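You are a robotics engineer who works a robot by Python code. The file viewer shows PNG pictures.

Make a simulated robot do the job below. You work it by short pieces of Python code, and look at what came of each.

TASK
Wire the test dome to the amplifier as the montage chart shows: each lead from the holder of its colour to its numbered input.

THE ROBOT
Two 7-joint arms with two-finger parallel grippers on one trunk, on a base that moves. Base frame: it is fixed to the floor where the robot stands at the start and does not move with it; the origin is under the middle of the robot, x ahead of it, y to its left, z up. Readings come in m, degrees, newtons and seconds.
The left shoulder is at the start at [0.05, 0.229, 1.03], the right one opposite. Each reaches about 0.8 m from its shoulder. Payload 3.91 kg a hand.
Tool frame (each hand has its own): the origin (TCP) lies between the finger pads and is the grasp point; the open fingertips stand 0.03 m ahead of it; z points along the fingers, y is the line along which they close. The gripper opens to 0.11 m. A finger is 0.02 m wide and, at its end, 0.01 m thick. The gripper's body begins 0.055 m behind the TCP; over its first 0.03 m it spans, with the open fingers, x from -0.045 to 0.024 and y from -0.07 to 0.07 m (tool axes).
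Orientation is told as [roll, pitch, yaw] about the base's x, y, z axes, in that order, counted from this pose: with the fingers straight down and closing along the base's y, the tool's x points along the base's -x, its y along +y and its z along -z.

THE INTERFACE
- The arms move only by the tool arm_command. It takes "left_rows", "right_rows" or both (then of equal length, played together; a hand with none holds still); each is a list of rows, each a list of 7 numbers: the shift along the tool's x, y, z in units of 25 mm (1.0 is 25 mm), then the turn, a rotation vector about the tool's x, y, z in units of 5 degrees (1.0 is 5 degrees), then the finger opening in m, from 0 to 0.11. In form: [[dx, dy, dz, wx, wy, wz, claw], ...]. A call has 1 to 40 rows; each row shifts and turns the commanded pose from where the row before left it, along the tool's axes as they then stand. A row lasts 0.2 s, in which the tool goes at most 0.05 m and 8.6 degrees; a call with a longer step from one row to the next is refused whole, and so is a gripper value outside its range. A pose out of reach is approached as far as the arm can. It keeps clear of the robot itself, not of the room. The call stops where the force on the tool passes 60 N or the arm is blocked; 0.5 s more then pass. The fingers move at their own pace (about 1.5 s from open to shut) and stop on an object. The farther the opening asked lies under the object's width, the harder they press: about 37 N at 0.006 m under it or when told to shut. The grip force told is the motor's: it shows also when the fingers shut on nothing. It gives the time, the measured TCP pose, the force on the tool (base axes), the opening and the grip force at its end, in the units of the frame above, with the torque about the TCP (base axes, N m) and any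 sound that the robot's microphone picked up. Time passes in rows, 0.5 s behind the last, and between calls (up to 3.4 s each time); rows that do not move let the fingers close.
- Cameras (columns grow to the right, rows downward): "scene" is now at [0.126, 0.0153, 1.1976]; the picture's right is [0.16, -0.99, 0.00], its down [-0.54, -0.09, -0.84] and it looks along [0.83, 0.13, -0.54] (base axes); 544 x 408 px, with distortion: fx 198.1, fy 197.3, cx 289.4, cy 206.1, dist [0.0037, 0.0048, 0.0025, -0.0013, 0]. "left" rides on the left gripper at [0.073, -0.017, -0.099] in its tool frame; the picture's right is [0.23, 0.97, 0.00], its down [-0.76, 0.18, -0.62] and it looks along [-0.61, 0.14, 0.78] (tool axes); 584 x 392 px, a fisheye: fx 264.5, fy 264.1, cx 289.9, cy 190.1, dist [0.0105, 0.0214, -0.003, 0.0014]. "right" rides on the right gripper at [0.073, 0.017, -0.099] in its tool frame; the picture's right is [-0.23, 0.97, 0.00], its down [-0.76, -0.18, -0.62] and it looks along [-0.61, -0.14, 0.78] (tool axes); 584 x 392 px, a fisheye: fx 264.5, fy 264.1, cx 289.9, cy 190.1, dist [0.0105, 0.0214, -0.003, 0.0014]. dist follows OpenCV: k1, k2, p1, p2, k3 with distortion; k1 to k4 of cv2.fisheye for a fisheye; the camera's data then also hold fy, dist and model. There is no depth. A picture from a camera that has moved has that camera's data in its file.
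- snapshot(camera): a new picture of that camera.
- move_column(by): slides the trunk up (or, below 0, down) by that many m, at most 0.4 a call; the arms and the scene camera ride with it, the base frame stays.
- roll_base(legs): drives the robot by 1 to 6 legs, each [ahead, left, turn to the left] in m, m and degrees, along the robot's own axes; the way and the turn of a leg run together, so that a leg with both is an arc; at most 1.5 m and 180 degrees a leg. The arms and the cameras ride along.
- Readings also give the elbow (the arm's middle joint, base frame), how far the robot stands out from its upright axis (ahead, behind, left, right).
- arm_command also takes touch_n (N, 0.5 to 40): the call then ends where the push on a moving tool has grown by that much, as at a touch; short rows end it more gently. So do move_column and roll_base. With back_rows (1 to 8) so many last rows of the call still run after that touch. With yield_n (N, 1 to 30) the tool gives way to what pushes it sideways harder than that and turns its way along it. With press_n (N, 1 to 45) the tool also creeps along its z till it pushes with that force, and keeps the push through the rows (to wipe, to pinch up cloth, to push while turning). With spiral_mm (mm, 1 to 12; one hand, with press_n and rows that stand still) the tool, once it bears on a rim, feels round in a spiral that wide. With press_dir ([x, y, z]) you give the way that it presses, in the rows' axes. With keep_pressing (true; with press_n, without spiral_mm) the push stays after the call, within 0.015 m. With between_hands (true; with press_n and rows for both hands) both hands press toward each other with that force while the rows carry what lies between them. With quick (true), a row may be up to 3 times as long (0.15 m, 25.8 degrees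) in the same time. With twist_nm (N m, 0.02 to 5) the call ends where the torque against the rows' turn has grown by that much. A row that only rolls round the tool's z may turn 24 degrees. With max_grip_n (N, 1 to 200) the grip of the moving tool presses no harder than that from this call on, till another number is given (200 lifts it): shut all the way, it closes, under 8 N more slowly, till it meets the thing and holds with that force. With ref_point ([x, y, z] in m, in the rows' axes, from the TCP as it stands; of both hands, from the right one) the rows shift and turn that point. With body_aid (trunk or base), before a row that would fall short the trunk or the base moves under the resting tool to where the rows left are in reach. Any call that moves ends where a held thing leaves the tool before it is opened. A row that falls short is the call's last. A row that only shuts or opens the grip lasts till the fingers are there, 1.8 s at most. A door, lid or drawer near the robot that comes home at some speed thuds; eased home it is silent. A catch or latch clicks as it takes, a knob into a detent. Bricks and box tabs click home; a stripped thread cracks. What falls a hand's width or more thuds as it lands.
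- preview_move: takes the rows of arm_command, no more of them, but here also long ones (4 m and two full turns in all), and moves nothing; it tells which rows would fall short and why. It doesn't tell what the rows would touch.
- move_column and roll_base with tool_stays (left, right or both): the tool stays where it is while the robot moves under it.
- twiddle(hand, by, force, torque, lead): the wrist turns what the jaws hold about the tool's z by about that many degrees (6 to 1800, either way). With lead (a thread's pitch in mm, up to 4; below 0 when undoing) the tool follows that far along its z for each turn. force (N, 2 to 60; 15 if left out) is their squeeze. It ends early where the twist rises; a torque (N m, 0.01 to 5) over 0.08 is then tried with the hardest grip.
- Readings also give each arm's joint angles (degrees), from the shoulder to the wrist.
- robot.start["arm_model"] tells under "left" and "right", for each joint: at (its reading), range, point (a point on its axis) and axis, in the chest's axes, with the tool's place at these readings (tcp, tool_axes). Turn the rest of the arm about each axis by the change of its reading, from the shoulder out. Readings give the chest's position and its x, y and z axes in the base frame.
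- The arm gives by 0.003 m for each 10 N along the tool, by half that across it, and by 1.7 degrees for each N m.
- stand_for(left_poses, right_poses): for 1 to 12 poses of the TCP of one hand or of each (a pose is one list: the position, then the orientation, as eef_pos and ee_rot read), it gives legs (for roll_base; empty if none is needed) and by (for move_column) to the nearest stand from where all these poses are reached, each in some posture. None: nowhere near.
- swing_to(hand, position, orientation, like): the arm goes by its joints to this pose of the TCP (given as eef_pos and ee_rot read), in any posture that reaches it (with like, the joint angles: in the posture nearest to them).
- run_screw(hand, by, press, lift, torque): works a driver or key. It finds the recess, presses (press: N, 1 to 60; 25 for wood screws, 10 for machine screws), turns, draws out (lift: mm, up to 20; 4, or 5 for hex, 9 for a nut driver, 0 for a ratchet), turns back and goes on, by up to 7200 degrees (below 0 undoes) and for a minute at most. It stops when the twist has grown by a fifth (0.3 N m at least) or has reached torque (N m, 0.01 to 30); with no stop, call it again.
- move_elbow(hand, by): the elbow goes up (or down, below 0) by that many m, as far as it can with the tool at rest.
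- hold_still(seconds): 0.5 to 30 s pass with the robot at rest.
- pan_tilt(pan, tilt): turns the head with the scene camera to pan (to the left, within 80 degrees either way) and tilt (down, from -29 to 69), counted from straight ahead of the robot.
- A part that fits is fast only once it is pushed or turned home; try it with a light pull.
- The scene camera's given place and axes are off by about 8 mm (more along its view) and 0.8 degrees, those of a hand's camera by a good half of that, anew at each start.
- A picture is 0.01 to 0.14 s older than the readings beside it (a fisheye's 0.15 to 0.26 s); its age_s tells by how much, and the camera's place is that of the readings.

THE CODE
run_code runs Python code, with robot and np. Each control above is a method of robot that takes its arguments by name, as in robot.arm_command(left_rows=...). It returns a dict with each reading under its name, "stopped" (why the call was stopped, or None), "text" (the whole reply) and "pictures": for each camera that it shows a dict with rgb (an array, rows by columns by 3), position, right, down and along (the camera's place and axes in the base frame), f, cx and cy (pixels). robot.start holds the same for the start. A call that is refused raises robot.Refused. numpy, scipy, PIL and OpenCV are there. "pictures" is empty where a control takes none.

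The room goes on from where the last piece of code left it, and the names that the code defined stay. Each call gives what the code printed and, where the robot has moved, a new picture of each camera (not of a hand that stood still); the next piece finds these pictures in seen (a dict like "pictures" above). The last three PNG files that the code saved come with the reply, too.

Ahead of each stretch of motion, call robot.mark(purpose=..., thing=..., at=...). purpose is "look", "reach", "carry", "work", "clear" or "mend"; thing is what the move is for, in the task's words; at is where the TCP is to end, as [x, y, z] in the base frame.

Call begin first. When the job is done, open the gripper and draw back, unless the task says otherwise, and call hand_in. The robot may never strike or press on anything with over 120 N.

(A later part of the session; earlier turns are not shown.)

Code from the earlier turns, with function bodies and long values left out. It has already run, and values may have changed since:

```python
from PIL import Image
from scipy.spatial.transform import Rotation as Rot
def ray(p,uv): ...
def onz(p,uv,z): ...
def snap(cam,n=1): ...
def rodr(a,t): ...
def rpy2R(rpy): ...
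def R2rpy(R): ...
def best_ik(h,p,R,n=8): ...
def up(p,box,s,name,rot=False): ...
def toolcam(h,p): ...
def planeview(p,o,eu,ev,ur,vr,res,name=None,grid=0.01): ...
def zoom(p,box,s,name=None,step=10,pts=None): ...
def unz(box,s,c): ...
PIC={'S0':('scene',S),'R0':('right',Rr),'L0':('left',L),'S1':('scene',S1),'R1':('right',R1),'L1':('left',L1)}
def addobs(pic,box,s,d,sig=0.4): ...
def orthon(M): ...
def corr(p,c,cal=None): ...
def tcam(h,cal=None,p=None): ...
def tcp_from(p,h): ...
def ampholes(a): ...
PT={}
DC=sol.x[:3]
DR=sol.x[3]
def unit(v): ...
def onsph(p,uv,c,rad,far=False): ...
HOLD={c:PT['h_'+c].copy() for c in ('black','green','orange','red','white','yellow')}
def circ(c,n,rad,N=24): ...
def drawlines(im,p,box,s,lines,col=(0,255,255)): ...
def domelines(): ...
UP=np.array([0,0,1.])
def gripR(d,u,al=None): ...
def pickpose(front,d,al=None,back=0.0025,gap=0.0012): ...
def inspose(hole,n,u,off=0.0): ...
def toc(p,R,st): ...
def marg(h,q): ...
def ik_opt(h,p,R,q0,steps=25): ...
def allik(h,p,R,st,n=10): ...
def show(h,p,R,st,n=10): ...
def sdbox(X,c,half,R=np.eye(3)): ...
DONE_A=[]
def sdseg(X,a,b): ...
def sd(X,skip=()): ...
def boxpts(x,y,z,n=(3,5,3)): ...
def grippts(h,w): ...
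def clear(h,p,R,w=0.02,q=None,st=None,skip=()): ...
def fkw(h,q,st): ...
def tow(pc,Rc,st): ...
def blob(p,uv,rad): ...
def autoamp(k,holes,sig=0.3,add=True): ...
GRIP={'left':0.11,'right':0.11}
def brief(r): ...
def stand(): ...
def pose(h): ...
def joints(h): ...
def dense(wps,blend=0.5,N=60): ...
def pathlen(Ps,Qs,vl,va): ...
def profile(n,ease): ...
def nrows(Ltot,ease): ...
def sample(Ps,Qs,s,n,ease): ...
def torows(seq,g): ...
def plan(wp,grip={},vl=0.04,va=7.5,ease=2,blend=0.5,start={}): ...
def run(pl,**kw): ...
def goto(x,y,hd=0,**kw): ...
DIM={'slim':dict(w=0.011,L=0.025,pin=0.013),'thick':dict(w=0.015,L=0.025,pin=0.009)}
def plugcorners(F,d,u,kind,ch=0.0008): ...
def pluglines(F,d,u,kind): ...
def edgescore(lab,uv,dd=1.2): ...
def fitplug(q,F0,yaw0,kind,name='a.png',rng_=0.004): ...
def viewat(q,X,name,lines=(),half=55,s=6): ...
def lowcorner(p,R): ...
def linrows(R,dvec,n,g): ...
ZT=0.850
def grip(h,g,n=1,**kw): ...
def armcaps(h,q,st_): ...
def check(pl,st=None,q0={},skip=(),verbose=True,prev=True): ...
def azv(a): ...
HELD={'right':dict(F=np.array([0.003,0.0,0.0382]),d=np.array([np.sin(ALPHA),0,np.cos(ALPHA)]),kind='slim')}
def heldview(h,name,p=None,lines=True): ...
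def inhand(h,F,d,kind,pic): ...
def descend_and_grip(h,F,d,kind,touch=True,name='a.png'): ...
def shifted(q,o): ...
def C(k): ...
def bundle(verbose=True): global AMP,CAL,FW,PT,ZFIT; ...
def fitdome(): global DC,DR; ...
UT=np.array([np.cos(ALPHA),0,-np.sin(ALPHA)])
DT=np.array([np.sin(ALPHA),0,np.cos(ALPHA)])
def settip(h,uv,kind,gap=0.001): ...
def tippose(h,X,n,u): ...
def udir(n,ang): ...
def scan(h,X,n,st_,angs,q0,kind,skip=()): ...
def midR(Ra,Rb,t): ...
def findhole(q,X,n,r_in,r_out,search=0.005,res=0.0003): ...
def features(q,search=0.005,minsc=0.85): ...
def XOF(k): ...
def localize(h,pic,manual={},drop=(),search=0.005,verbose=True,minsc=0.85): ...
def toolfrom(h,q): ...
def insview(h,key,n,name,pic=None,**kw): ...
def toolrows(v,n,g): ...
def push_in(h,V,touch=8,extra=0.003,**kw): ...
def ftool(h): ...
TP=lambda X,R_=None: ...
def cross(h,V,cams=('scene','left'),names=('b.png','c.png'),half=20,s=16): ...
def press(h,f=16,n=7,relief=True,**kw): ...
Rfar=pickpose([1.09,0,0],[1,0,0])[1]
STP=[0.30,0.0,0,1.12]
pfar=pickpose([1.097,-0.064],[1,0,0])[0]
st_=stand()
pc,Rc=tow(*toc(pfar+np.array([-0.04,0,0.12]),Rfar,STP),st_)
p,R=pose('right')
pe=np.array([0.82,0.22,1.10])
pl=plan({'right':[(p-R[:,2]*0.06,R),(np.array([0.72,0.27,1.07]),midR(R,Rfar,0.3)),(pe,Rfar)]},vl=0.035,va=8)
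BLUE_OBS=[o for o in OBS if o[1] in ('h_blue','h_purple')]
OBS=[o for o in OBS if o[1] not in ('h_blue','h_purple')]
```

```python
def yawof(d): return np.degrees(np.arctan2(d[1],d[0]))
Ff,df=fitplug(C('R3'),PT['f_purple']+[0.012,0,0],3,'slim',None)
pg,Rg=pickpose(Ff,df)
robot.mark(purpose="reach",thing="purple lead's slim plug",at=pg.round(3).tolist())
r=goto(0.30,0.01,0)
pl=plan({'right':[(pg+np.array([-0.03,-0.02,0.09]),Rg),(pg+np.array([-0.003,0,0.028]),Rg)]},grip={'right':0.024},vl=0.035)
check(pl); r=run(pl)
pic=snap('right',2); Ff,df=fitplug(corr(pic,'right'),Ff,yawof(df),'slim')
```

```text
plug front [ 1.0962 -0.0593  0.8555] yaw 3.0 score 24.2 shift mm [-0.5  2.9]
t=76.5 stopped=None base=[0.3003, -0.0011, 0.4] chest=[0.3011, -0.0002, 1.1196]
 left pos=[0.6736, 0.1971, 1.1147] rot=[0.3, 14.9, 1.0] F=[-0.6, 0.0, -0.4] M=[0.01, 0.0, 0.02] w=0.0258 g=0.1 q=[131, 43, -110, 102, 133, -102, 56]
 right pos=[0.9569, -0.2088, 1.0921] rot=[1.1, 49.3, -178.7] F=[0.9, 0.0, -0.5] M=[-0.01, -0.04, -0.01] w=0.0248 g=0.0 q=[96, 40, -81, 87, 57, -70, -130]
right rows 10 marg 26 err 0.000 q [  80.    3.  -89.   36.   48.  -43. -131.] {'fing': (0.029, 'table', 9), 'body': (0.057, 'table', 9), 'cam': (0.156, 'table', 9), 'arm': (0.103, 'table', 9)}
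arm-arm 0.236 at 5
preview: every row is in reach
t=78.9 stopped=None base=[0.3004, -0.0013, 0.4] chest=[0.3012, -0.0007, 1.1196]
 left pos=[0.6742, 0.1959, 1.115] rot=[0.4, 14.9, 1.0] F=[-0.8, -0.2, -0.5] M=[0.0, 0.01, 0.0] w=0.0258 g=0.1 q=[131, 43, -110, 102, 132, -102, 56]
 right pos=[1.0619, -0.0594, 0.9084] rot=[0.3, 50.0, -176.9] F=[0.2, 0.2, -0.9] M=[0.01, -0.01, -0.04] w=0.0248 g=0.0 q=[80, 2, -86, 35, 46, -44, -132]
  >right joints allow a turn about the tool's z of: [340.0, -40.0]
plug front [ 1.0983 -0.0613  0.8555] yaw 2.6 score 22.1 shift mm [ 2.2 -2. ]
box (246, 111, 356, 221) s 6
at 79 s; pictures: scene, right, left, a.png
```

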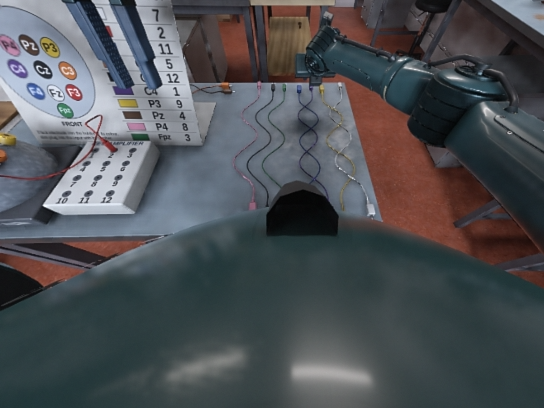

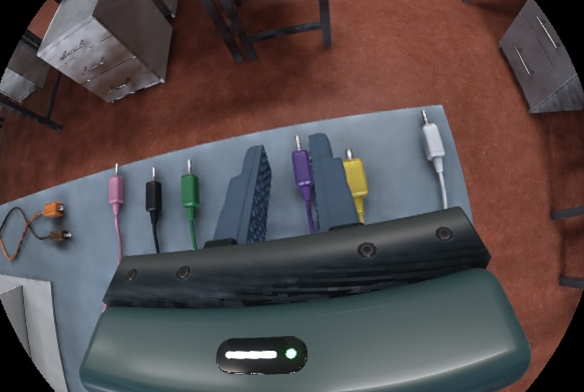

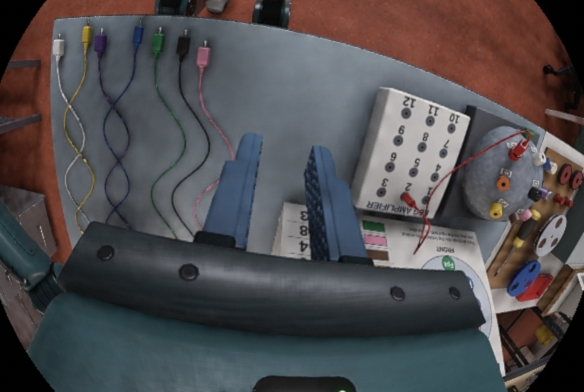

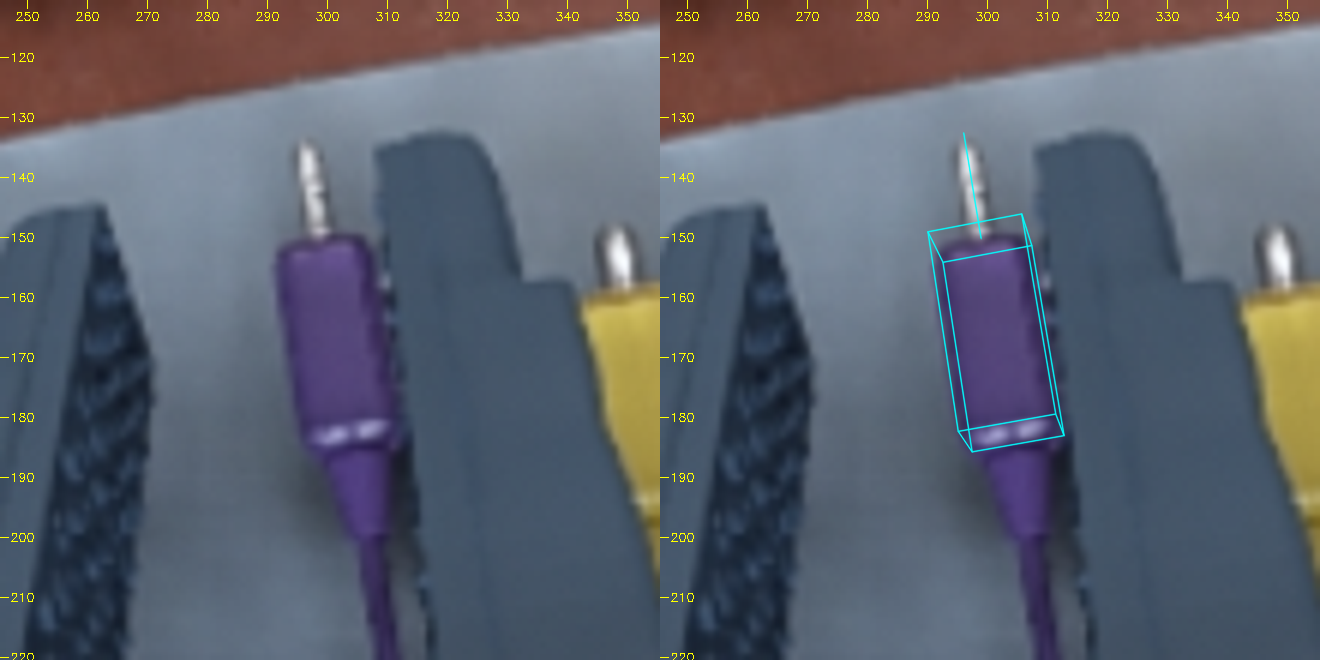

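```python
def axisfit(q,tip,boot,kind,name=None):
    z=ZT+DIM[kind]['w']/2; T=onz(q,tip,z); B=onz(q,boot,z); d=unit(T-B); F=T-d*DIM[kind]['pin']
    print('plug front',F,'yaw %.1f len %.4f'%(yawof(d),np.linalg.norm(T-B)))
    if name: viewat(q,F-d*0.012,name,pluglines(F,d,UP,kind))
    return F,d
def descend_and_grip(h,F,d,kind,name='a.png',side=0.0):
    g=GRIP[h]; pg,Rg=pickpose(F+np.cross(UP,d)*side,d,gap=0.0035); pl=plan({h:[(pg,Rg)]},vl=0.008,ease=1)
    pl['rows'][h+'_rows']+=linrows(Rg,[0,0,-0.008],9,g)+linrows(Rg,[0,0,0.001],1,g)
    r=run(pl,touch_n=2.5,back_rows=1)
    lc=(lowcorner(*pose(h))[2]+lowcorner(np.array(r[h+'_eef_pos']),rpy2R(r[h+'_ee_rot']))[2])/2; print('low corner z %.4f'%lc)
    if lc>ZT+0.004: print('too high, not closing'); return
    r=grip(h,0.0,2)
    settip(h,TIP0[h,kind],kind); heldview(h,name)
GAP={'left':0.0024,'right':0.0025}
def settip(h,uv,kind,gap=None):
    gap=GAP[h] if gap is None else gap
    q=tcam(h); dr=ray(q,uv); o=q['position']; hgt=DIM[kind]['w']/2-gap
    t=(hgt-(o-np.array([-0.01,0,0.03]))@UT)/(dr@UT); T=o+dr*t
    HELD[h]=dict(F=T-DT*DIM[kind]['pin'],d=DT.copy(),kind=kind,T=T); print(h,'tip',T,'front',HELD[h]['F'])
TIP0={('left','thick'):(287.8,126),('right','slim'):(284.3,121.5),('left','slim'):(288.5,121.5),('right','thick'):(285,126)}
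def heldview(h,name,p=None):
    p=p or snap(h,2); q=tcam(h,p=p); Hd=HELD[h]; box=(255,105,320,195)
    a=zoom(q,box,9); b=drawlines(a.copy(),q,box,9,pluglines(Hd['F'],Hd['d'],UT,Hd['kind'])); Image.fromarray(np.hstack([a,b])).save(name)
Ff,df=axisfit(corr(pic,'right'),(296.6,134),(307.3,200),'slim')
descend_and_grip('right',Ff,df,'slim')
```

```text
plug front [ 1.0971 -0.0616  0.8555] yaw 2.7 len 0.0490
t=82.0 stopped=None base=[0.3004, -0.0013, 0.4] chest=[0.3012, -0.0007, 1.1196]
 left pos=[0.6742, 0.196, 1.115] rot=[0.2, 14.9, 1.0] F=[-0.6, -0.4, -0.4] M=[0.01, 0.02, 0.03] w=0.0258 g=0.0 q=[131, 43, -110, 102, 133, -102, 56]
 right pos=[1.0656, -0.0637, 0.878] rot=[-0.3, 50.0, -177.1] F=[0.8, -0.6, 0.4] M=[0.0, -0.02, 0.03] w=0.0248 g=0.1 q=[77, 0, -85, 29, 46, -39, -134]
  >right joints allow a turn about the tool's z of: [330.0, -40.0]
  >a touch in row 11; it went on from row 15
low corner z 0.8507
t=83.0 stopped=None base=[0.3004, -0.0013, 0.4] chest=[0.3012, -0.0007, 1.1196]
 left pos=[0.6742, 0.196, 1.115] rot=[0.2, 14.9, 1.0] F=[0.7, 0.4, 0.7] M=[0.02, 0.04, 0.0] w=0.0258 g=0.1 q=[131, 43, -110, 102, 133, -102, 56]
 right pos=[1.0656, -0.0637, 0.878] rot=[-0.3, 50.0, -177.1] F=[-0.1, -0.3, -1.2] M=[-0.02, -0.01, 0.0] w=0.0108 g=36.8 q=[77, 0, -85, 29, 46, -39, -134]
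  >right joints allow a turn about the tool's z of: [330.0, -40.0]
right tip [ 0.0116 -0.0001  0.0511] front [ 0.0026 -0.0001  0.0403]
at 83 s; pictures: scene, right, a.png
```

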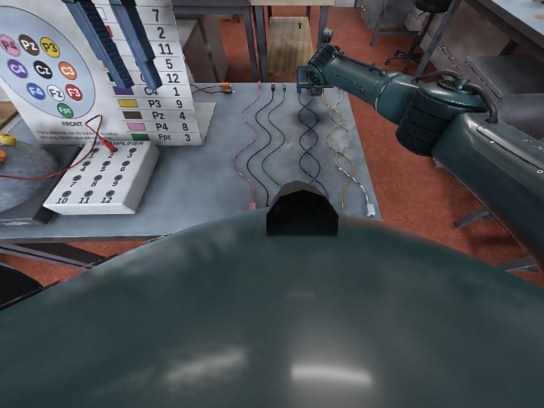

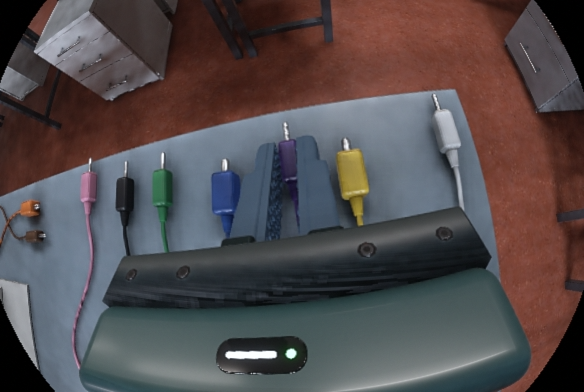

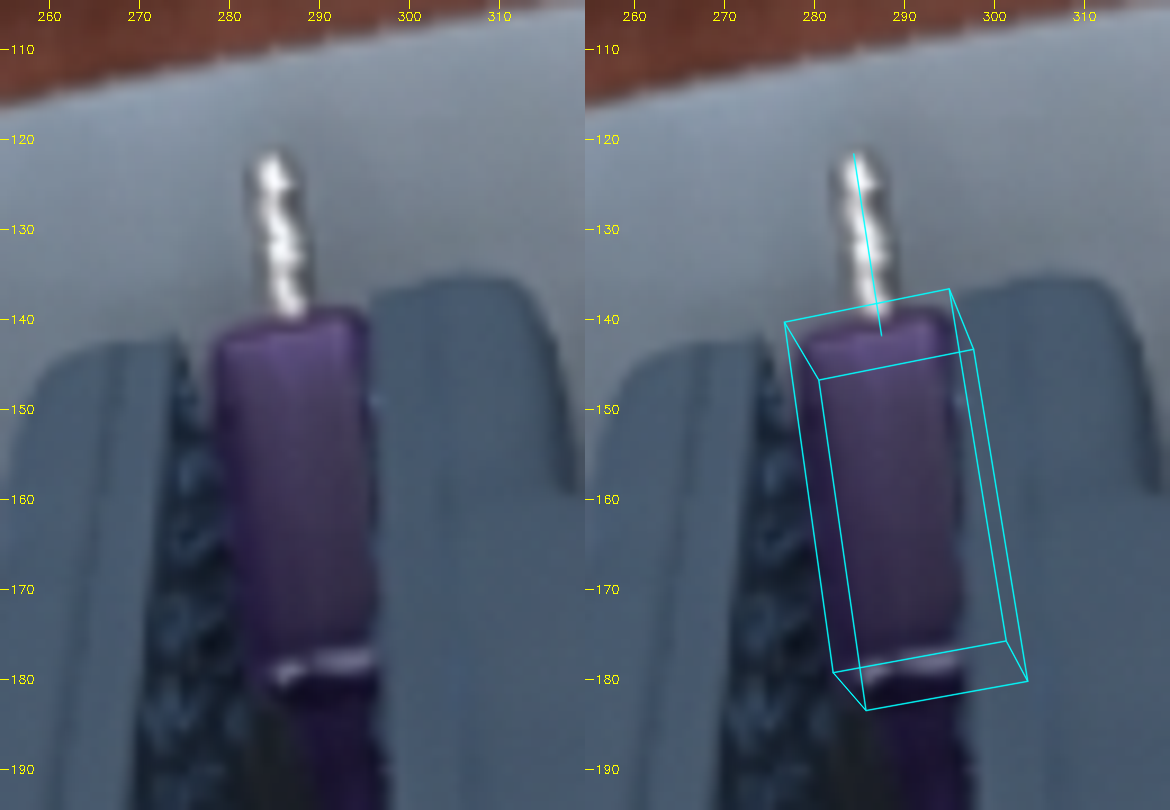

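```python
def second_reach(hf,hn,Fn,dn,opening,dyw=-0.15,az=-110,Rw=None,xw=0.86,zw=1.08):
    sg=1 if hf=='right' else -1
    pn,Rn=pickpose(Fn,dn); p,R=pose(hf); pl_,Rl_=pose(hn)
    Rw=gripR([0,0,-1],azv(az)) if Rw is None else Rw
    wf=[(p+np.array([-0.025,0,0.07]),R),(np.array([0.95,p[1]+dyw*0.55,1.05]),midR(R,Rw,0.4)),(np.array([xw,p[1]+dyw,zw]),Rw)]
    wn=[(np.array([0.655,Fn[1]+sg*0.14,1.04]),midR(Rl_,Rn,0.7)),(pn+np.array([0.01,sg*0.02,0.07]),Rn),(pn+np.array([0.003,0,0.028]),Rn)]
    return plan({hf:wf,hn:wn},grip={hn:opening},vl=0.03,va=7),pn
picL=snap('left',2)
Fn,dn=fitplug(corr(picL,'left'),PT['n_purple']-[0.012,0,0],182,'thick',None)
pl,pn=second_reach('right','left',Fn,dn,0.023,dyw=-0.16)
check(pl)
```

```text
plug front [ 0.596  -0.0829  0.857 ] yaw 184.3 score 17.5 shift mm [1.  2.5]
right rows 24 marg 25 err 0.000 q [ 88.  52. -67.  81. 111. -80. -39.] {'fing': (0.009, 'table', 0), 'body': (0.037, 'table', 0), 'cam': (0.136, 'table', 0), 'arm': (0.083, 'table', 0)}
left rows 24 marg 10 err 0.000 q [ 79.  -2. -91.  68. 128. -99.  76.] {'fing': (0.029, 'table', 23), 'body': (0.057, 'table', 23), 'cam': (0.156, 'table', 23), 'arm': (0.103, 'table', 23)}
arm-arm 0.101 at 22
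preview: every row is in reach
at 83 s; pictures: scene
```

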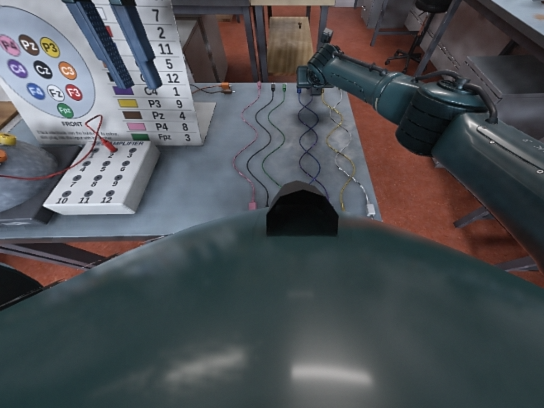

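```python
robot.mark(purpose="reach",thing="purple lead's electrode",at=pn.round(3).tolist())
r=run(pl)
pic=snap('left',2); Fn,dn=fitplug(corr(pic,'left'),Fn,yawof(dn),'thick')
```

```text
t=88.3 stopped=None base=[0.3004, -0.0013, 0.4] chest=[0.3037, -0.0004, 1.1214]
 left pos=[0.6308, -0.0805, 0.9071] rot=[0.2, 50.0, 4.5] F=[-0.1, 0.6, 1.0] M=[0.01, 0.02, 0.02] w=0.0228 g=0.0 q=[87, -3, -104, 68, 140, -92, 69]
 right pos=[0.8581, -0.2225, 1.0791] rot=[-0.5, -40.0, 70.3] F=[-1.0, 0.8, 0.2] M=[-0.03, -0.05, -0.01] w=0.0108 g=36.8 q=[74, 46, -45, 82, 98, -89, -35]
  >left joints allow a turn about the tool's z of: [250.0, -110.0]
  >right joints allow a turn about the tool's z of: [210.0, -130.0]
plug front [ 0.5934 -0.0849  0.857 ] yaw -177.1 score 14.6 shift mm [-2.6 -2.1]
box (219, 111, 329, 221) s 6
at 88 s; pictures: scene, right, left, a.png
```

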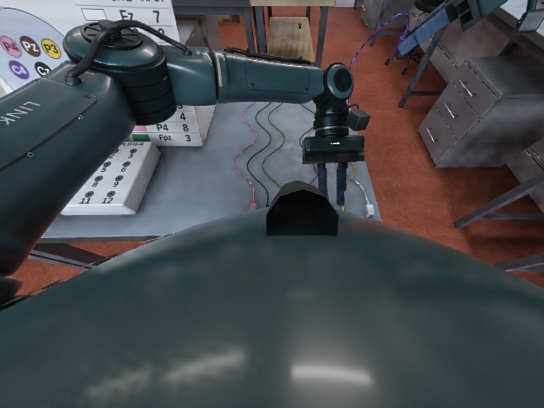

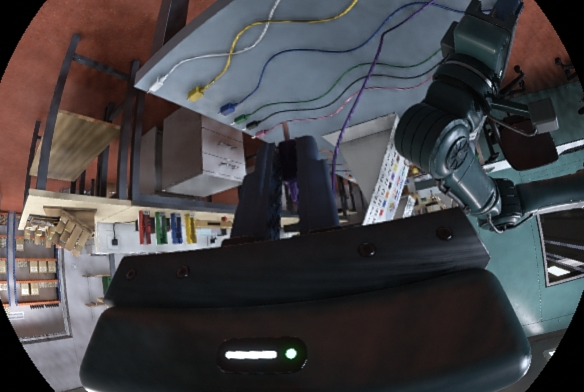

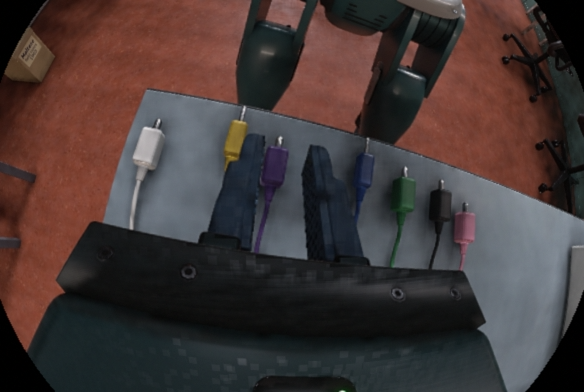

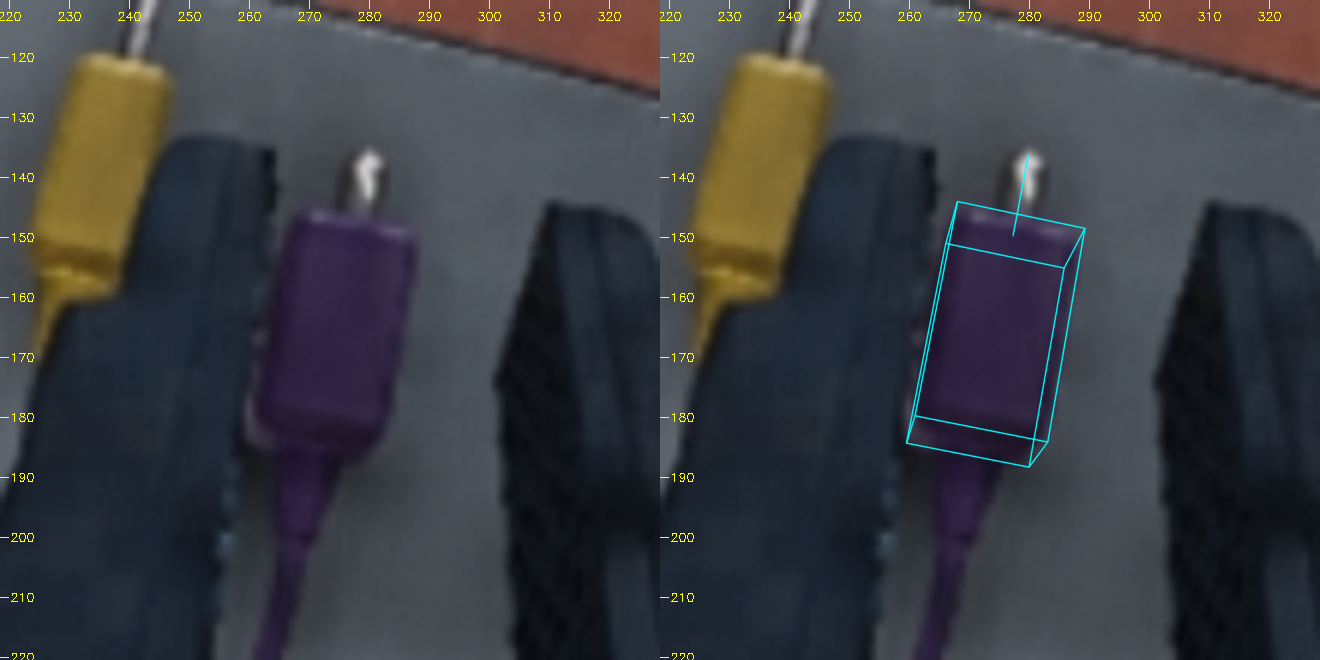

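```python
q=corr(pic,'left'); Fn,dn=axisfit(q,(280,135.3),(267.5,201),'thick')
print('yellow edge',onz(q,(247,124),ZT+0.009),onz(q,(238.5,158),ZT+0.002))
descend_and_grip('left',Fn,dn,'thick',side=-0.0005)
```

```text
plug front [ 0.5926 -0.085   0.857 ] yaw -177.4 len 0.0459
yellow edge [ 0.5814 -0.1091  0.859 ] [ 0.6041 -0.1088  0.852 ]
t=91.5 stopped=None base=[0.3004, -0.0013, 0.4] chest=[0.3037, -0.0005, 1.1214]
 left pos=[0.6263, -0.0834, 0.8782] rot=[-0.2, 50.0, 2.4] F=[-0.4, 0.3, 0.5] M=[-0.01, -0.06, 0.0] w=0.0228 g=0.1 q=[84, -4, -106, 66, 138, -92, 66]
 right pos=[0.857, -0.2227, 1.0788] rot=[-0.5, -40.0, 70.3] F=[-0.3, 0.0, -0.3] M=[0.01, 0.03, -0.02] w=0.0108 g=37.2 q=[74, 46, -45, 82, 98, -89, -35]
  >left joints allow a turn about the tool's z of: [250.0, -120.0]
  >a touch in row 11; it went on from row 15
low corner z 0.8508
t=92.5 stopped=None base=[0.3004, -0.0013, 0.4] chest=[0.3037, -0.0005, 1.1214]
 left pos=[0.6262, -0.0834, 0.8783] rot=[-0.3, 50.0, 2.4] F=[-0.7, 0.6, -0.7] M=[-0.01, -0.01, -0.01] w=0.0137 g=36.7 q=[84, -4, -106, 66, 138, -92, 66]
 right pos=[0.8569, -0.2226, 1.0789] rot=[-0.5, -40.0, 70.3] F=[0.1, 0.1, -0.6] M=[0.02, -0.04, 0.0] w=0.0108 g=37.2 q=[74, 46, -45, 82, 98, -89, -35]
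  >left joints allow a turn about the tool's z of: [250.0, -120.0]
left tip [ 0.0099 -0.      0.0466] front [ 0.0035 -0.      0.0389]
at 93 s; pictures: scene, left, a.png
```

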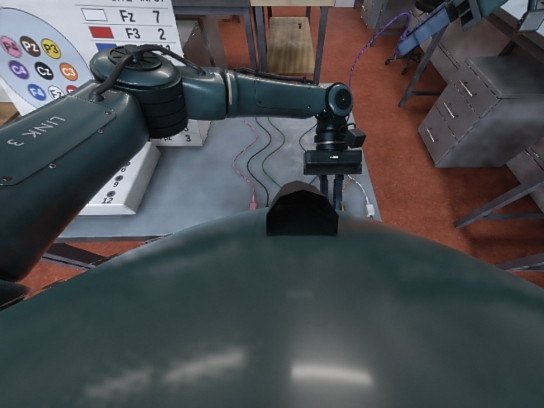

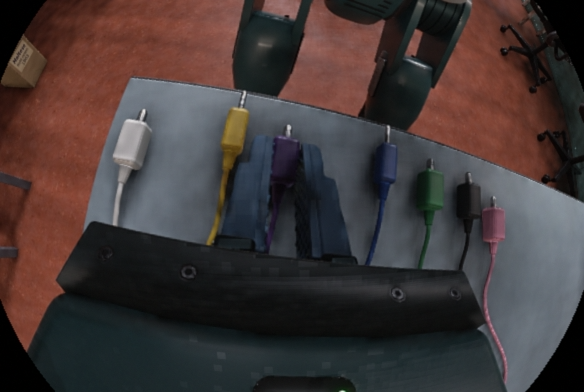

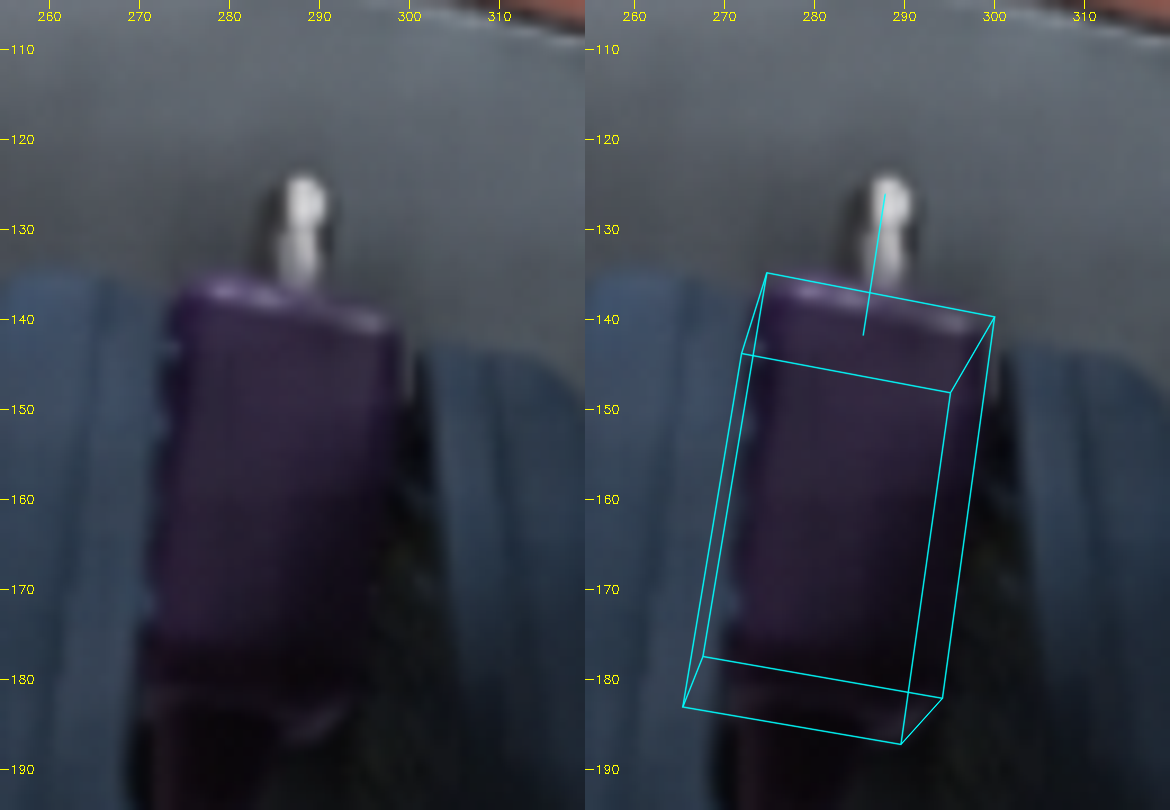

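```python
settip('left',(288,124.2),'thick')
for k,c,uv,s in BLUE_OBS:
    X=onsph(C(k),uv,DC,DR); print(c,X,HOLD[c[2:]]); HOLD[c[2:]]=X
n=unit(HOLD['purple']-DC)
for st_ in ([0.17,0.47,0,1.12],):
    print(st_); scan('left',HOLD['purple'],n,st_,range(-160,1,20),[75,35,-80,105,40,-85,30.],'thick',('hpurple',))
    scan('left',HOLD['purple'],n,st_,range(20,161,20),[75,35,-80,105,40,-85,30.],'thick',('hpurple',))
    scan('right',PT[1],UP,st_,(-110,-130,-150,-170),[62,32,-63,76,97,-70,-57.],'slim')
```

```text
left tip [ 0.0107 -0.0001  0.0475] front [ 0.0042 -0.0001  0.0398]
h_blue [0.607  0.6547 0.9482] [0.6071 0.6554 0.9478]
h_purple [0.6607 0.6737 0.9548] [0.6593 0.6731 0.9553]
[0.17, 0.47, 0, 1.12]
-160 q [ 19.  39.  -0.  94. 115. -76. -52.] m39 wrist [0.6  0.89 0.99] cam [0.59 0.81 0.91] {'fing': (0.017, 'dome'), 'body': (0.025, 'side'), 'cam': (-0.015, 'side'), 'arm': (0.027, 'side')}
-140 q [ 11.  40.   4. 107. 103. -65. -26.] m37 wrist [0.56 0.87 1.01] cam [0.55 0.78 0.93] {'fing': (0.017, 'dome'), 'body': (0.024, 'side'), 'cam': (0.001, 'side'), 'arm': (0.051, 'side')}
-120 q [  7.  49.   1. 118.  90. -53.   6.] m26 wrist [0.53 0.84 1.04] cam [0.53 0.75 0.96] {'fing': (0.017, 'dome'), 'body': (0.031, 'side'), 'cam': (0.048, 'side'), 'arm': (0.073, 'side')}
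-100 q [ 27.  74. -31. 125.  75. -34.  53.] m19 wrist [0.51 0.81 1.07] cam [0.52 0.72 0.99] {'fing': (0.017, 'dome'), 'body': (0.043, 'side'), 'cam': (0.097, 'side'), 'arm': (0.101, 'side')}
-80 q [ 47.  71. -46. 128.  64. -52.  84.] m16 wrist [0.51 0.77 1.1 ] cam [0.52 0.68 1.03] {'fing': (0.017, 'dome'), 'body': (0.067, 'side'), 'cam': (0.105, 'hblue'), 'arm': (0.124, 'hblue')}
-60 q [ 71.  66. -66. 125.  67. -68. 106.] m19 wrist [0.53 0.74 1.13] cam [0.55 0.65 1.06] {'fing': (0.017, 'dome'), 'body': (0.078, 'hblue'), 'cam': (0.108, 'hblue'), 'arm': (0.126, 'hblue')}
-40 q [ 89.  59. -81. 118.  77. -77. 122.] m26 wrist [0.57 0.71 1.16] cam [0.58 0.62 1.08] {'fing': (0.017, 'dome'), 'body': (0.081, 'hblue'), 'cam': (0.107, 'hwhite'), 'arm': (0.132, 'hblue')}
-20 q [101.  52. -93. 107.  90. -83. 133.] m32 wrist [0.61 0.69 1.18] cam [0.63 0.61 1.1 ] {'fing': (0.017, 'dome'), 'body': (0.084, 'hblack'), 'cam': (0.107, 'hblack'), 'arm': (0.132, 'hblack')}
0 q [ 106.   44. -100.   94.  103.  -88.  141.] m27 wrist [0.66 0.69 1.18] cam [0.68 0.61 1.1 ] {'fing': (0.017, 'dome'), 'body': (0.084, 'hblack'), 'cam': (0.104, 'hblack'), 'arm': (0.129, 'hblack')}
20 q [ 107.   38. -106.   80.  116.  -93.  147.] m22 wrist [0.71 0.7  1.18] cam [0.73 0.63 1.09] {'fing': (0.017, 'dome'), 'body': (0.084, 'hblack'), 'cam': (0.107, 'hblack'), 'arm': (0.131, 'hblack')}
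40 q [ 104.   33. -109.   66.  127. -101.  154.] m14 wrist [0.75 0.72 1.16] cam [0.77 0.65 1.07] {'fing': (0.017, 'dome'), 'body': (0.079, 'hpink'), 'cam': (0.105, 'chart'), 'arm': (0.129, 'hpink')}
120 q [  78.   36.  -81.   41.  147. -114. -145.] m1 wrist [0.78 0.85 1.04] cam [0.77 0.78 0.94] {'fing': (0.017, 'dome'), 'body': (0.031, 'side'), 'cam': (0.008, 'side'), 'arm': (0.073, 'side')}
140 q [  60.   39.  -46.   52.  135. -109. -118.] m6 wrist [0.74 0.88 1.01] cam [0.73 0.81 0.92] {'fing': (0.017, 'dome'), 'body': (0.024, 'side'), 'cam': (-0.013, 'side'), 'arm': (0.051, 'side')}
160 q [ 44.  41. -27.  66. 131. -99. -96.] m16 wrist [0.7  0.9  0.99] cam [0.69 0.82 0.91] {'fing': (0.017, 'dome'), 'body': (0.025, 'side'), 'cam': (-0.023, 'side'), 'arm': (0.028, 'side')}
-110 q [ 69.  29. -67.  84.  85. -62. -24.] m52 wrist [0.69 0.32 1.07] cam [0.68 0.32 0.95] {'fing': (-0.005, 'a2'), 'body': (0.04, 'a2'), 'cam': (0.042, 'amp'), 'arm': (0.085, 'a2')}
-130 q [ 70.  31. -71.  95.  66. -59.  11.] m49 wrist [0.65 0.34 1.07] cam [0.64 0.35 0.95] {'fing': (0.002, 'amp'), 'body': (0.044, 'a2'), 'cam': (0.039, 'amp'), 'arm': (0.091, 'a2')}
-150 q [ 74.  29. -79. 100.  50. -65.  44.] m44 wrist [0.62 0.38 1.07] cam [0.61 0.4  0.95] {'fing': (0.002, 'amp'), 'body': (0.048, 'horange'), 'cam': (0.039, 'amp'), 'arm': (0.096, 'amp')}
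-170 q [ 81.  23. -88.  99.  44. -75.  72.] m40 wrist [0.6  0.43 1.07] cam [0.6  0.44 0.95] {'fing': (0.002, 'amp'), 'body': (0.023, 'hred'), 'cam': (0.039, 'amp'), 'arm': (0.063, 'hred')}
at 93 s; pictures: none, as the robot has not moved
```

```python
def rel(X,st_=None):
    st_=st_ or stand(); return tow(np.array(X,float),np.eye(3),st_)[0]
def TPh(h,X,R_): return (np.array(X,float)-R_@HELD[h]['T'],R_)
def lift_plan(hn,RL_,RR_,L_=(0.44,0.12,0.0),R__=(0.53,-0.22,0.0),mid=None):
    tg={'left':TPh('left',rel(L_),RL_),'right':TPh('right',rel(R__),RR_)}; hf='left' if hn=='right' else 'right'
    p,R=pose(hn); pc,Rc=tg[hn]
    print('turn',np.degrees(Rot.from_matrix(R.T@Rc).as_rotvec()))
    return plan({hn:[(p+np.array([0.01,0.0,0.07]),R),((p+pc)/2+[0,0,0.06],midR(R,Rc,0.45) if mid is None else mid),(pc,Rc)],hf:[tg[hf]]},vl=0.03,va=7)
STI=[0.17,0.47,0,1.12]
n=unit(HOLD['purple']-DC); u=udir(n,-50); RLi=gripR(-n,u); Ra=gripR([0,0,-1],azv(-145))
pl=lift_plan('left',RLi,gripR([0,0,-1],azv(-125)),L_=(0.46,0.13,0.0),R__=(0.55,-0.17,0.0))
e=check(pl)
```

```text
turn [ 47.232  -67.5996 -36.5778]
left rows 18 marg 13 err 0.000 q [121.  49. -86. 115.  97. -83. 122.] {'fing': (0.01, 'table', 0), 'body': (0.038, 'table', 0), 'cam': (0.137, 'table', 0), 'arm': (0.083, 'table', 0)}
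right rows 18 marg 30 err 0.000 q [102.  50. -71.  90. 106. -78. -10.] {'fing': (0.202, 'table', 0), 'body': (0.263, 'table', 0), 'cam': (0.273, 'table', 0), 'arm': (0.256, 'table', 0)}
arm-arm 0.082 at 2
preview: every row is in reach
at 93 s; pictures: scene
```

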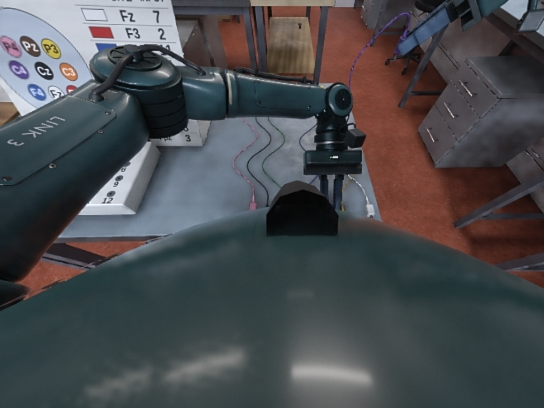

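```python
pre=tippose('left',HOLD['purple']+n*0.008,n,u)
robot.mark(purpose="carry",thing="purple lead's electrode to holder C4",at=pre[0].round(3).tolist())
r=run(pl)
up(snap('right'),(0,0,584,392),2,'a.png')
if not r['stopped']: r=goto(*STI[:3])
```

```text
t=96.5 stopped=None base=[0.3004, -0.0013, 0.4] chest=[0.3037, -0.0005, 1.1214]
 left pos=[0.7423, 0.1533, 1.1642] rot=[-32.4, -7.8, 56.5] F=[0.0, 0.1, 0.7] M=[0.02, -0.01, 0.04] w=0.0137 g=37.2 q=[136, 49, -104, 115, 103, -73, 120]
 right pos=[0.8408, -0.1821, 1.1675] rot=[-0.1, -40.2, 55.1] F=[0.3, 0.2, -0.3] M=[0.02, 0.0, 0.01] w=0.0108 g=37.2 q=[85, 43, -45, 90, 92, -91, -8]
  >left joints allow a turn about the tool's z of: [290.0, -50.0]
  >right joints allow a turn about the tool's z of: [180.0, -160.0]
t=101.5 stopped=None base=[0.1728, 0.4653, -1.0] chest=[0.1757, 0.4641, 1.1211]
 left pos=[0.6209, 0.6089, 1.1651] rot=[-32.3, -7.8, 55.2] F=[-0.3, -0.4, -0.6] M=[-0.03, -0.01, 0.02] w=0.0137 g=36.9 q=[136, 49, -104, 115, 103, -73, 120]
 right pos=[0.711, 0.2698, 1.1669] rot=[-0.2, -40.1, 53.9] F=[0.8, 0.2, 0.6] M=[-0.05, -0.02, -0.03] w=0.0108 g=36.6 q=[85, 43, -45, 90, 92, -91, -8]
at 102 s; pictures: scene, right, left, a.png
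```

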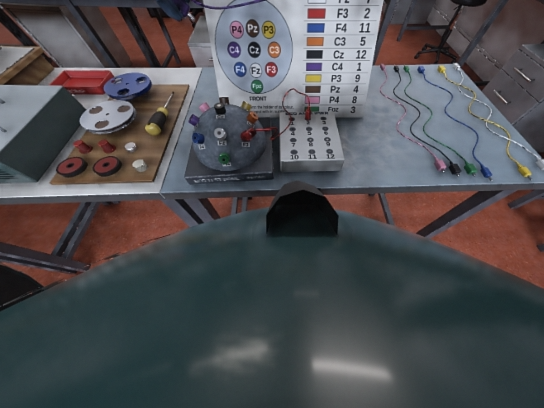

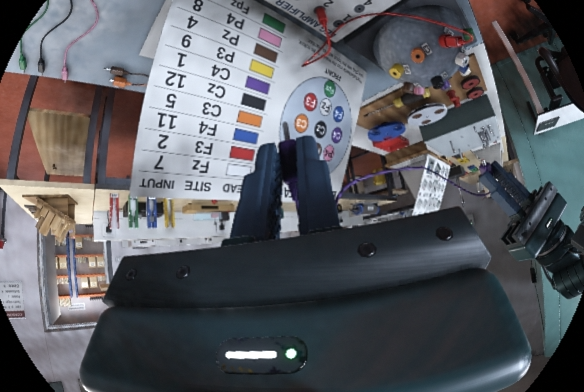

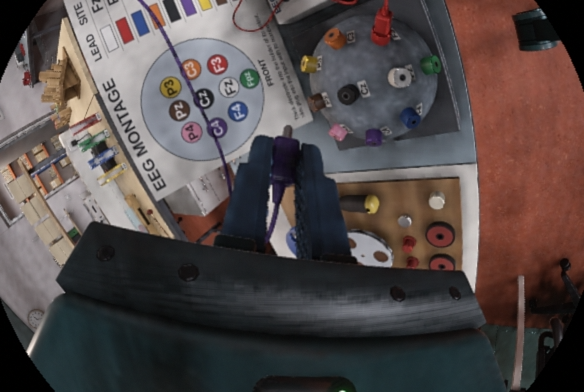

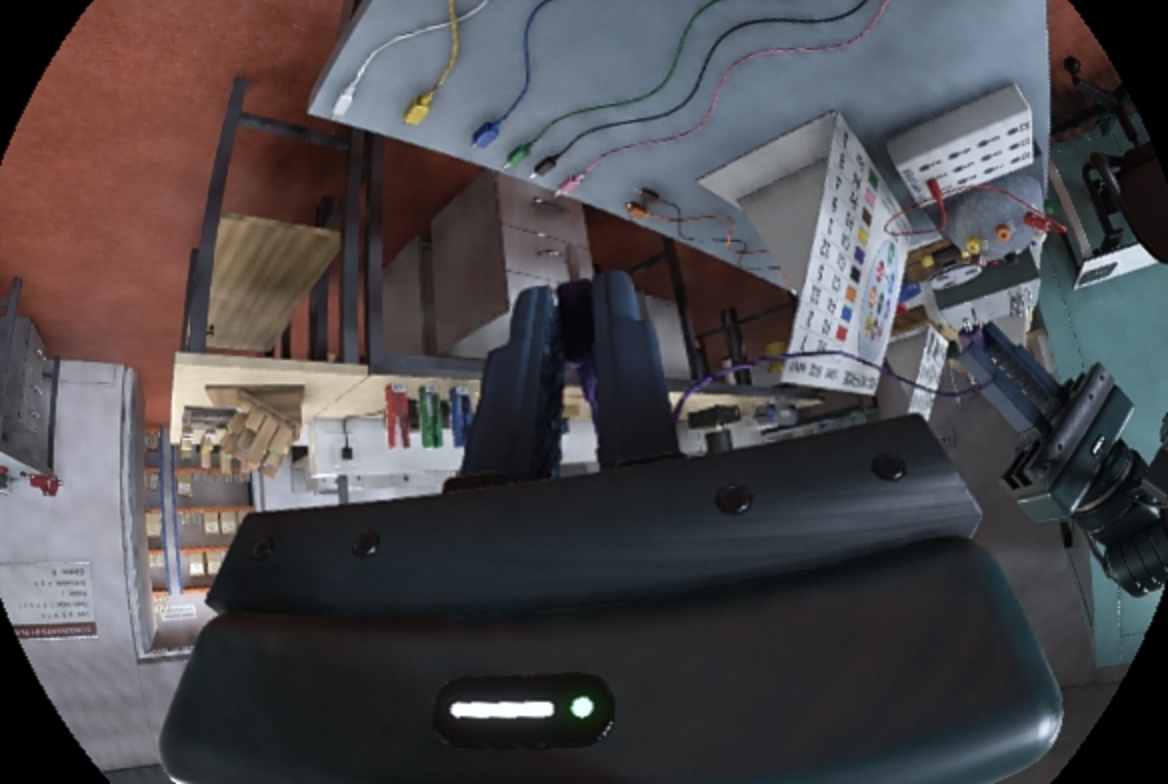

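```python
PIC['L9']=('left',snap('left',3))
q,o,f=localize('left',PIC['L9'][1],minsc=0.75)
box=(290,15,450,155); im=zoom(PIC['L9'][1],box,8,pts=list(f.values())); Image.fromarray(im).save('b.png')
wl=[tippose('left',HOLD['purple']+n*0.07+[0,0,0.03],n,u),tippose('left',HOLD['purple']+n*0.03,n,u),tippose('left',HOLD['purple']+n*0.008,n,u)]
pl=plan({'left':wl,'right':[TPh('right',[0.75,0.42,1.09],Ra)]},vl=0.03)
check(pl)
D=[np.linalg.norm((a[0]+a[1]@HELD['left']['F'])-(b[0]+b[1]@HELD['right']['F'])) for a,b in zip(pl['seq']['left'],pl['seq']['right'])]; print(np.round(D,2))
```

```text
left off mm [-1.1 -0.3 -1.2] [-0.06  0.17  0.03] {'h_green': [0.1, -0.1], 'h_orange': [0.2, 0.1], 'h_white': [0.2, 0.1], 'h_yellow': [0.1, 0.5], 'h_blue': [0.1, -0.2], 'h_purple': [-0.5, -0.4]}
left rows 10 marg 20 err 0.000 q [ 82.  68. -73. 124.  74. -73. 112.] {'fing': (0.022, 'hpurple', 9), 'body': (0.096, 'hblue', 9), 'cam': (0.121, 'hwhite', 9), 'arm': (0.145, 'hblue', 9)}
right rows 10 marg 29 err 0.000 q [104.  31. -80.  93.  84. -71.  29.] {'fing': (0.171, 'chart', 9), 'body': (0.204, 'chart', 8), 'cam': (0.23, 'hred', 9), 'arm': (0.25, 'table', 0)}
arm-arm 0.215 at 9
preview: every row is in reach
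[0.32 0.32 0.33 0.34 0.35 0.36 0.36 0.35 0.33 0.32 0.31]
at 102 s; pictures: scene, b.png
```

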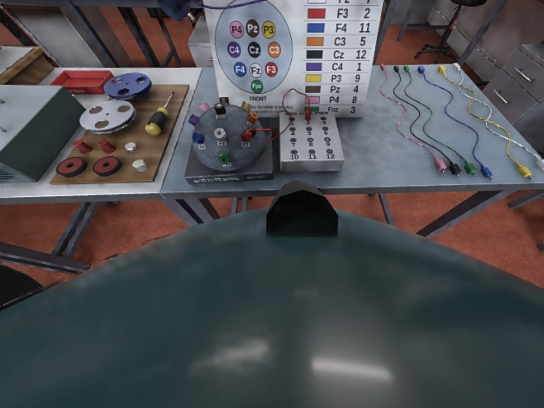

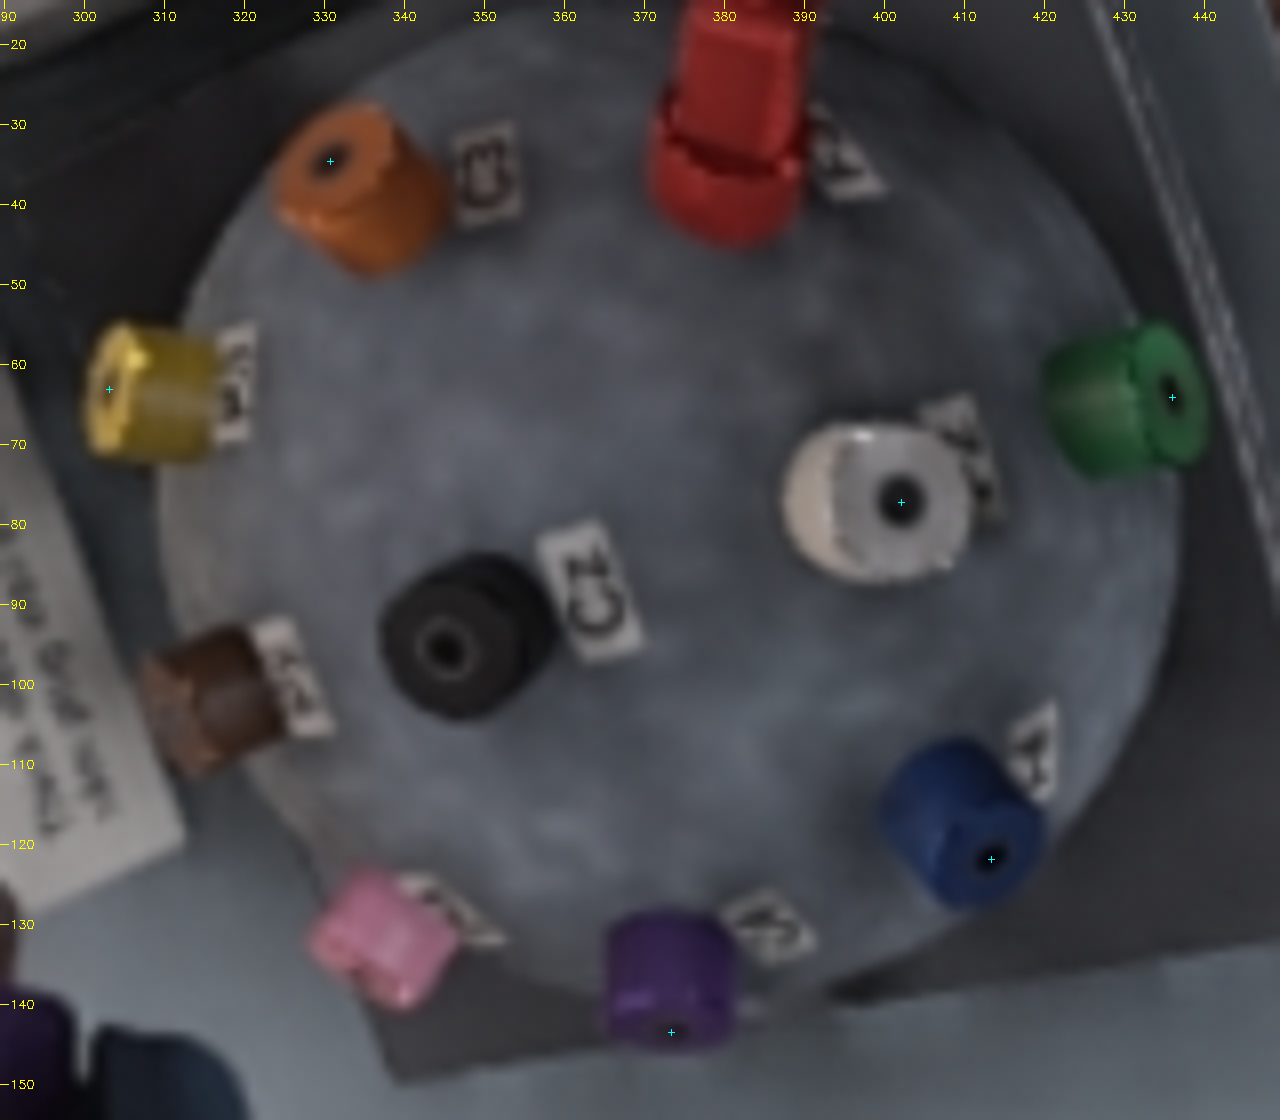

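```python
for k,v in f.items(): OBS.append(('L9',k,v,0.35))
addobs('L9',(290,15),8,{'h_black':(447,650)}); addobs('L9',(290,15),8,{'m_pink':(383,938),'m_brown':(212,700)},0.7)
OBS+=BLUE_OBS
for c in ('blue','purple'): PT['h_'+c]=HOLD[c].copy()
def plan(wp,grip={},vl=0.04,va=7.5,ease=2,blend=0.5,start={},span={}):
    D={}
    for h,w in wp.items():
        Ps,Qs=dense([start.get(h) or pose(h)]+list(w),blend); D[h]=(Ps,Qs,pathlen(Ps,Qs,vl,va))
    sp={h:span.get(h,(0,1)) for h in D}
    n=max(int(np.ceil(nrows(d[2][-1],ease)/(sp[h][1]-sp[h][0]))) for h,d in D.items()); seqs={}
    for h,d in D.items():
        m=min(n,int(np.ceil(n*(sp[h][1]-sp[h][0])))); a=min(int(n*sp[h][0]),n-m); s=sample(*d,m,ease); seqs[h]=[s[0]]*a+s+[s[-1]]*(n-m-a)
    return {'seq':seqs,'rows':{h+'_rows':torows(s,grip.get(h,GRIP[h])) for h,s in seqs.items()}}
def spanD(pl):
    print('plug distance',np.round([np.linalg.norm((a[0]+a[1]@HELD['left']['F'])-(b[0]+b[1]@HELD['right']['F'])) for a,b in zip(pl['seq']['left'],pl['seq']['right'])],2))
pl=plan({'left':wl,'right':[TPh('right',[0.75,0.42,1.08],Ra)]},vl=0.03,span={'right':(0,0.7)})
check(pl); spanD(pl); r=run(pl)
V=insview('left','h_purple',n,'a.png',minsc=0.75)
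```

```text
left rows 10 marg 20 err 0.000 q [ 82.  68. -73. 124.  74. -73. 112.] {'fing': (0.022, 'hpurple', 9), 'body': (0.096, 'hblue', 9), 'cam': (0.121, 'hwhite', 9), 'arm': (0.145, 'hblue', 9)}
right rows 10 marg 29 err 0.000 q [102.  31. -79.  94.  82. -72.  30.] {'fing': (0.165, 'a2', 6), 'body': (0.199, 'chart', 6), 'cam': (0.223, 'hred', 6), 'arm': (0.25, 'table', 0)}
arm-arm 0.211 at 9
preview: every row is in reach
plug distance [0.32 0.32 0.32 0.32 0.32 0.32 0.32 0.32 0.32 0.31 0.31]
t=103.9 stopped=None base=[0.1727, 0.4655, -1.0] chest=[0.1754, 0.4645, 1.1234]
 left pos=[0.6405, 0.6974, 1.002] rot=[-31.8, -7.7, 56.5] F=[-0.1, -0.7, 0.3] M=[-0.02, -0.02, 0.01] w=0.0137 g=37.0 q=[120, 67, -116, 124, 80, -59, 116]
 right pos=[0.7309, 0.4095, 1.1263] rot=[0.2, -39.8, 34.8] F=[0.6, 0.1, -0.7] M=[-0.02, -0.01, -0.01] w=0.0108 g=37.4 q=[86, 25, -57, 94, 69, -86, 26]
  >left joints allow a turn about the tool's z of: [290.0, -50.0]
  >right joints allow a turn about the tool's z of: [170.0, -200.0]
left off mm [-1.9 -0.2 -0.4] [-0.02  0.08  0.05] {'h_blue': [0.0, -0.2], 'h_purple': [0.1, 0.2]}
box (246, 79, 326, 159) s 8
standoff 0.0060 miss side -2.4 depth -1.7 tilt 0.1
at 104 s; pictures: scene, right, left, a.png
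```

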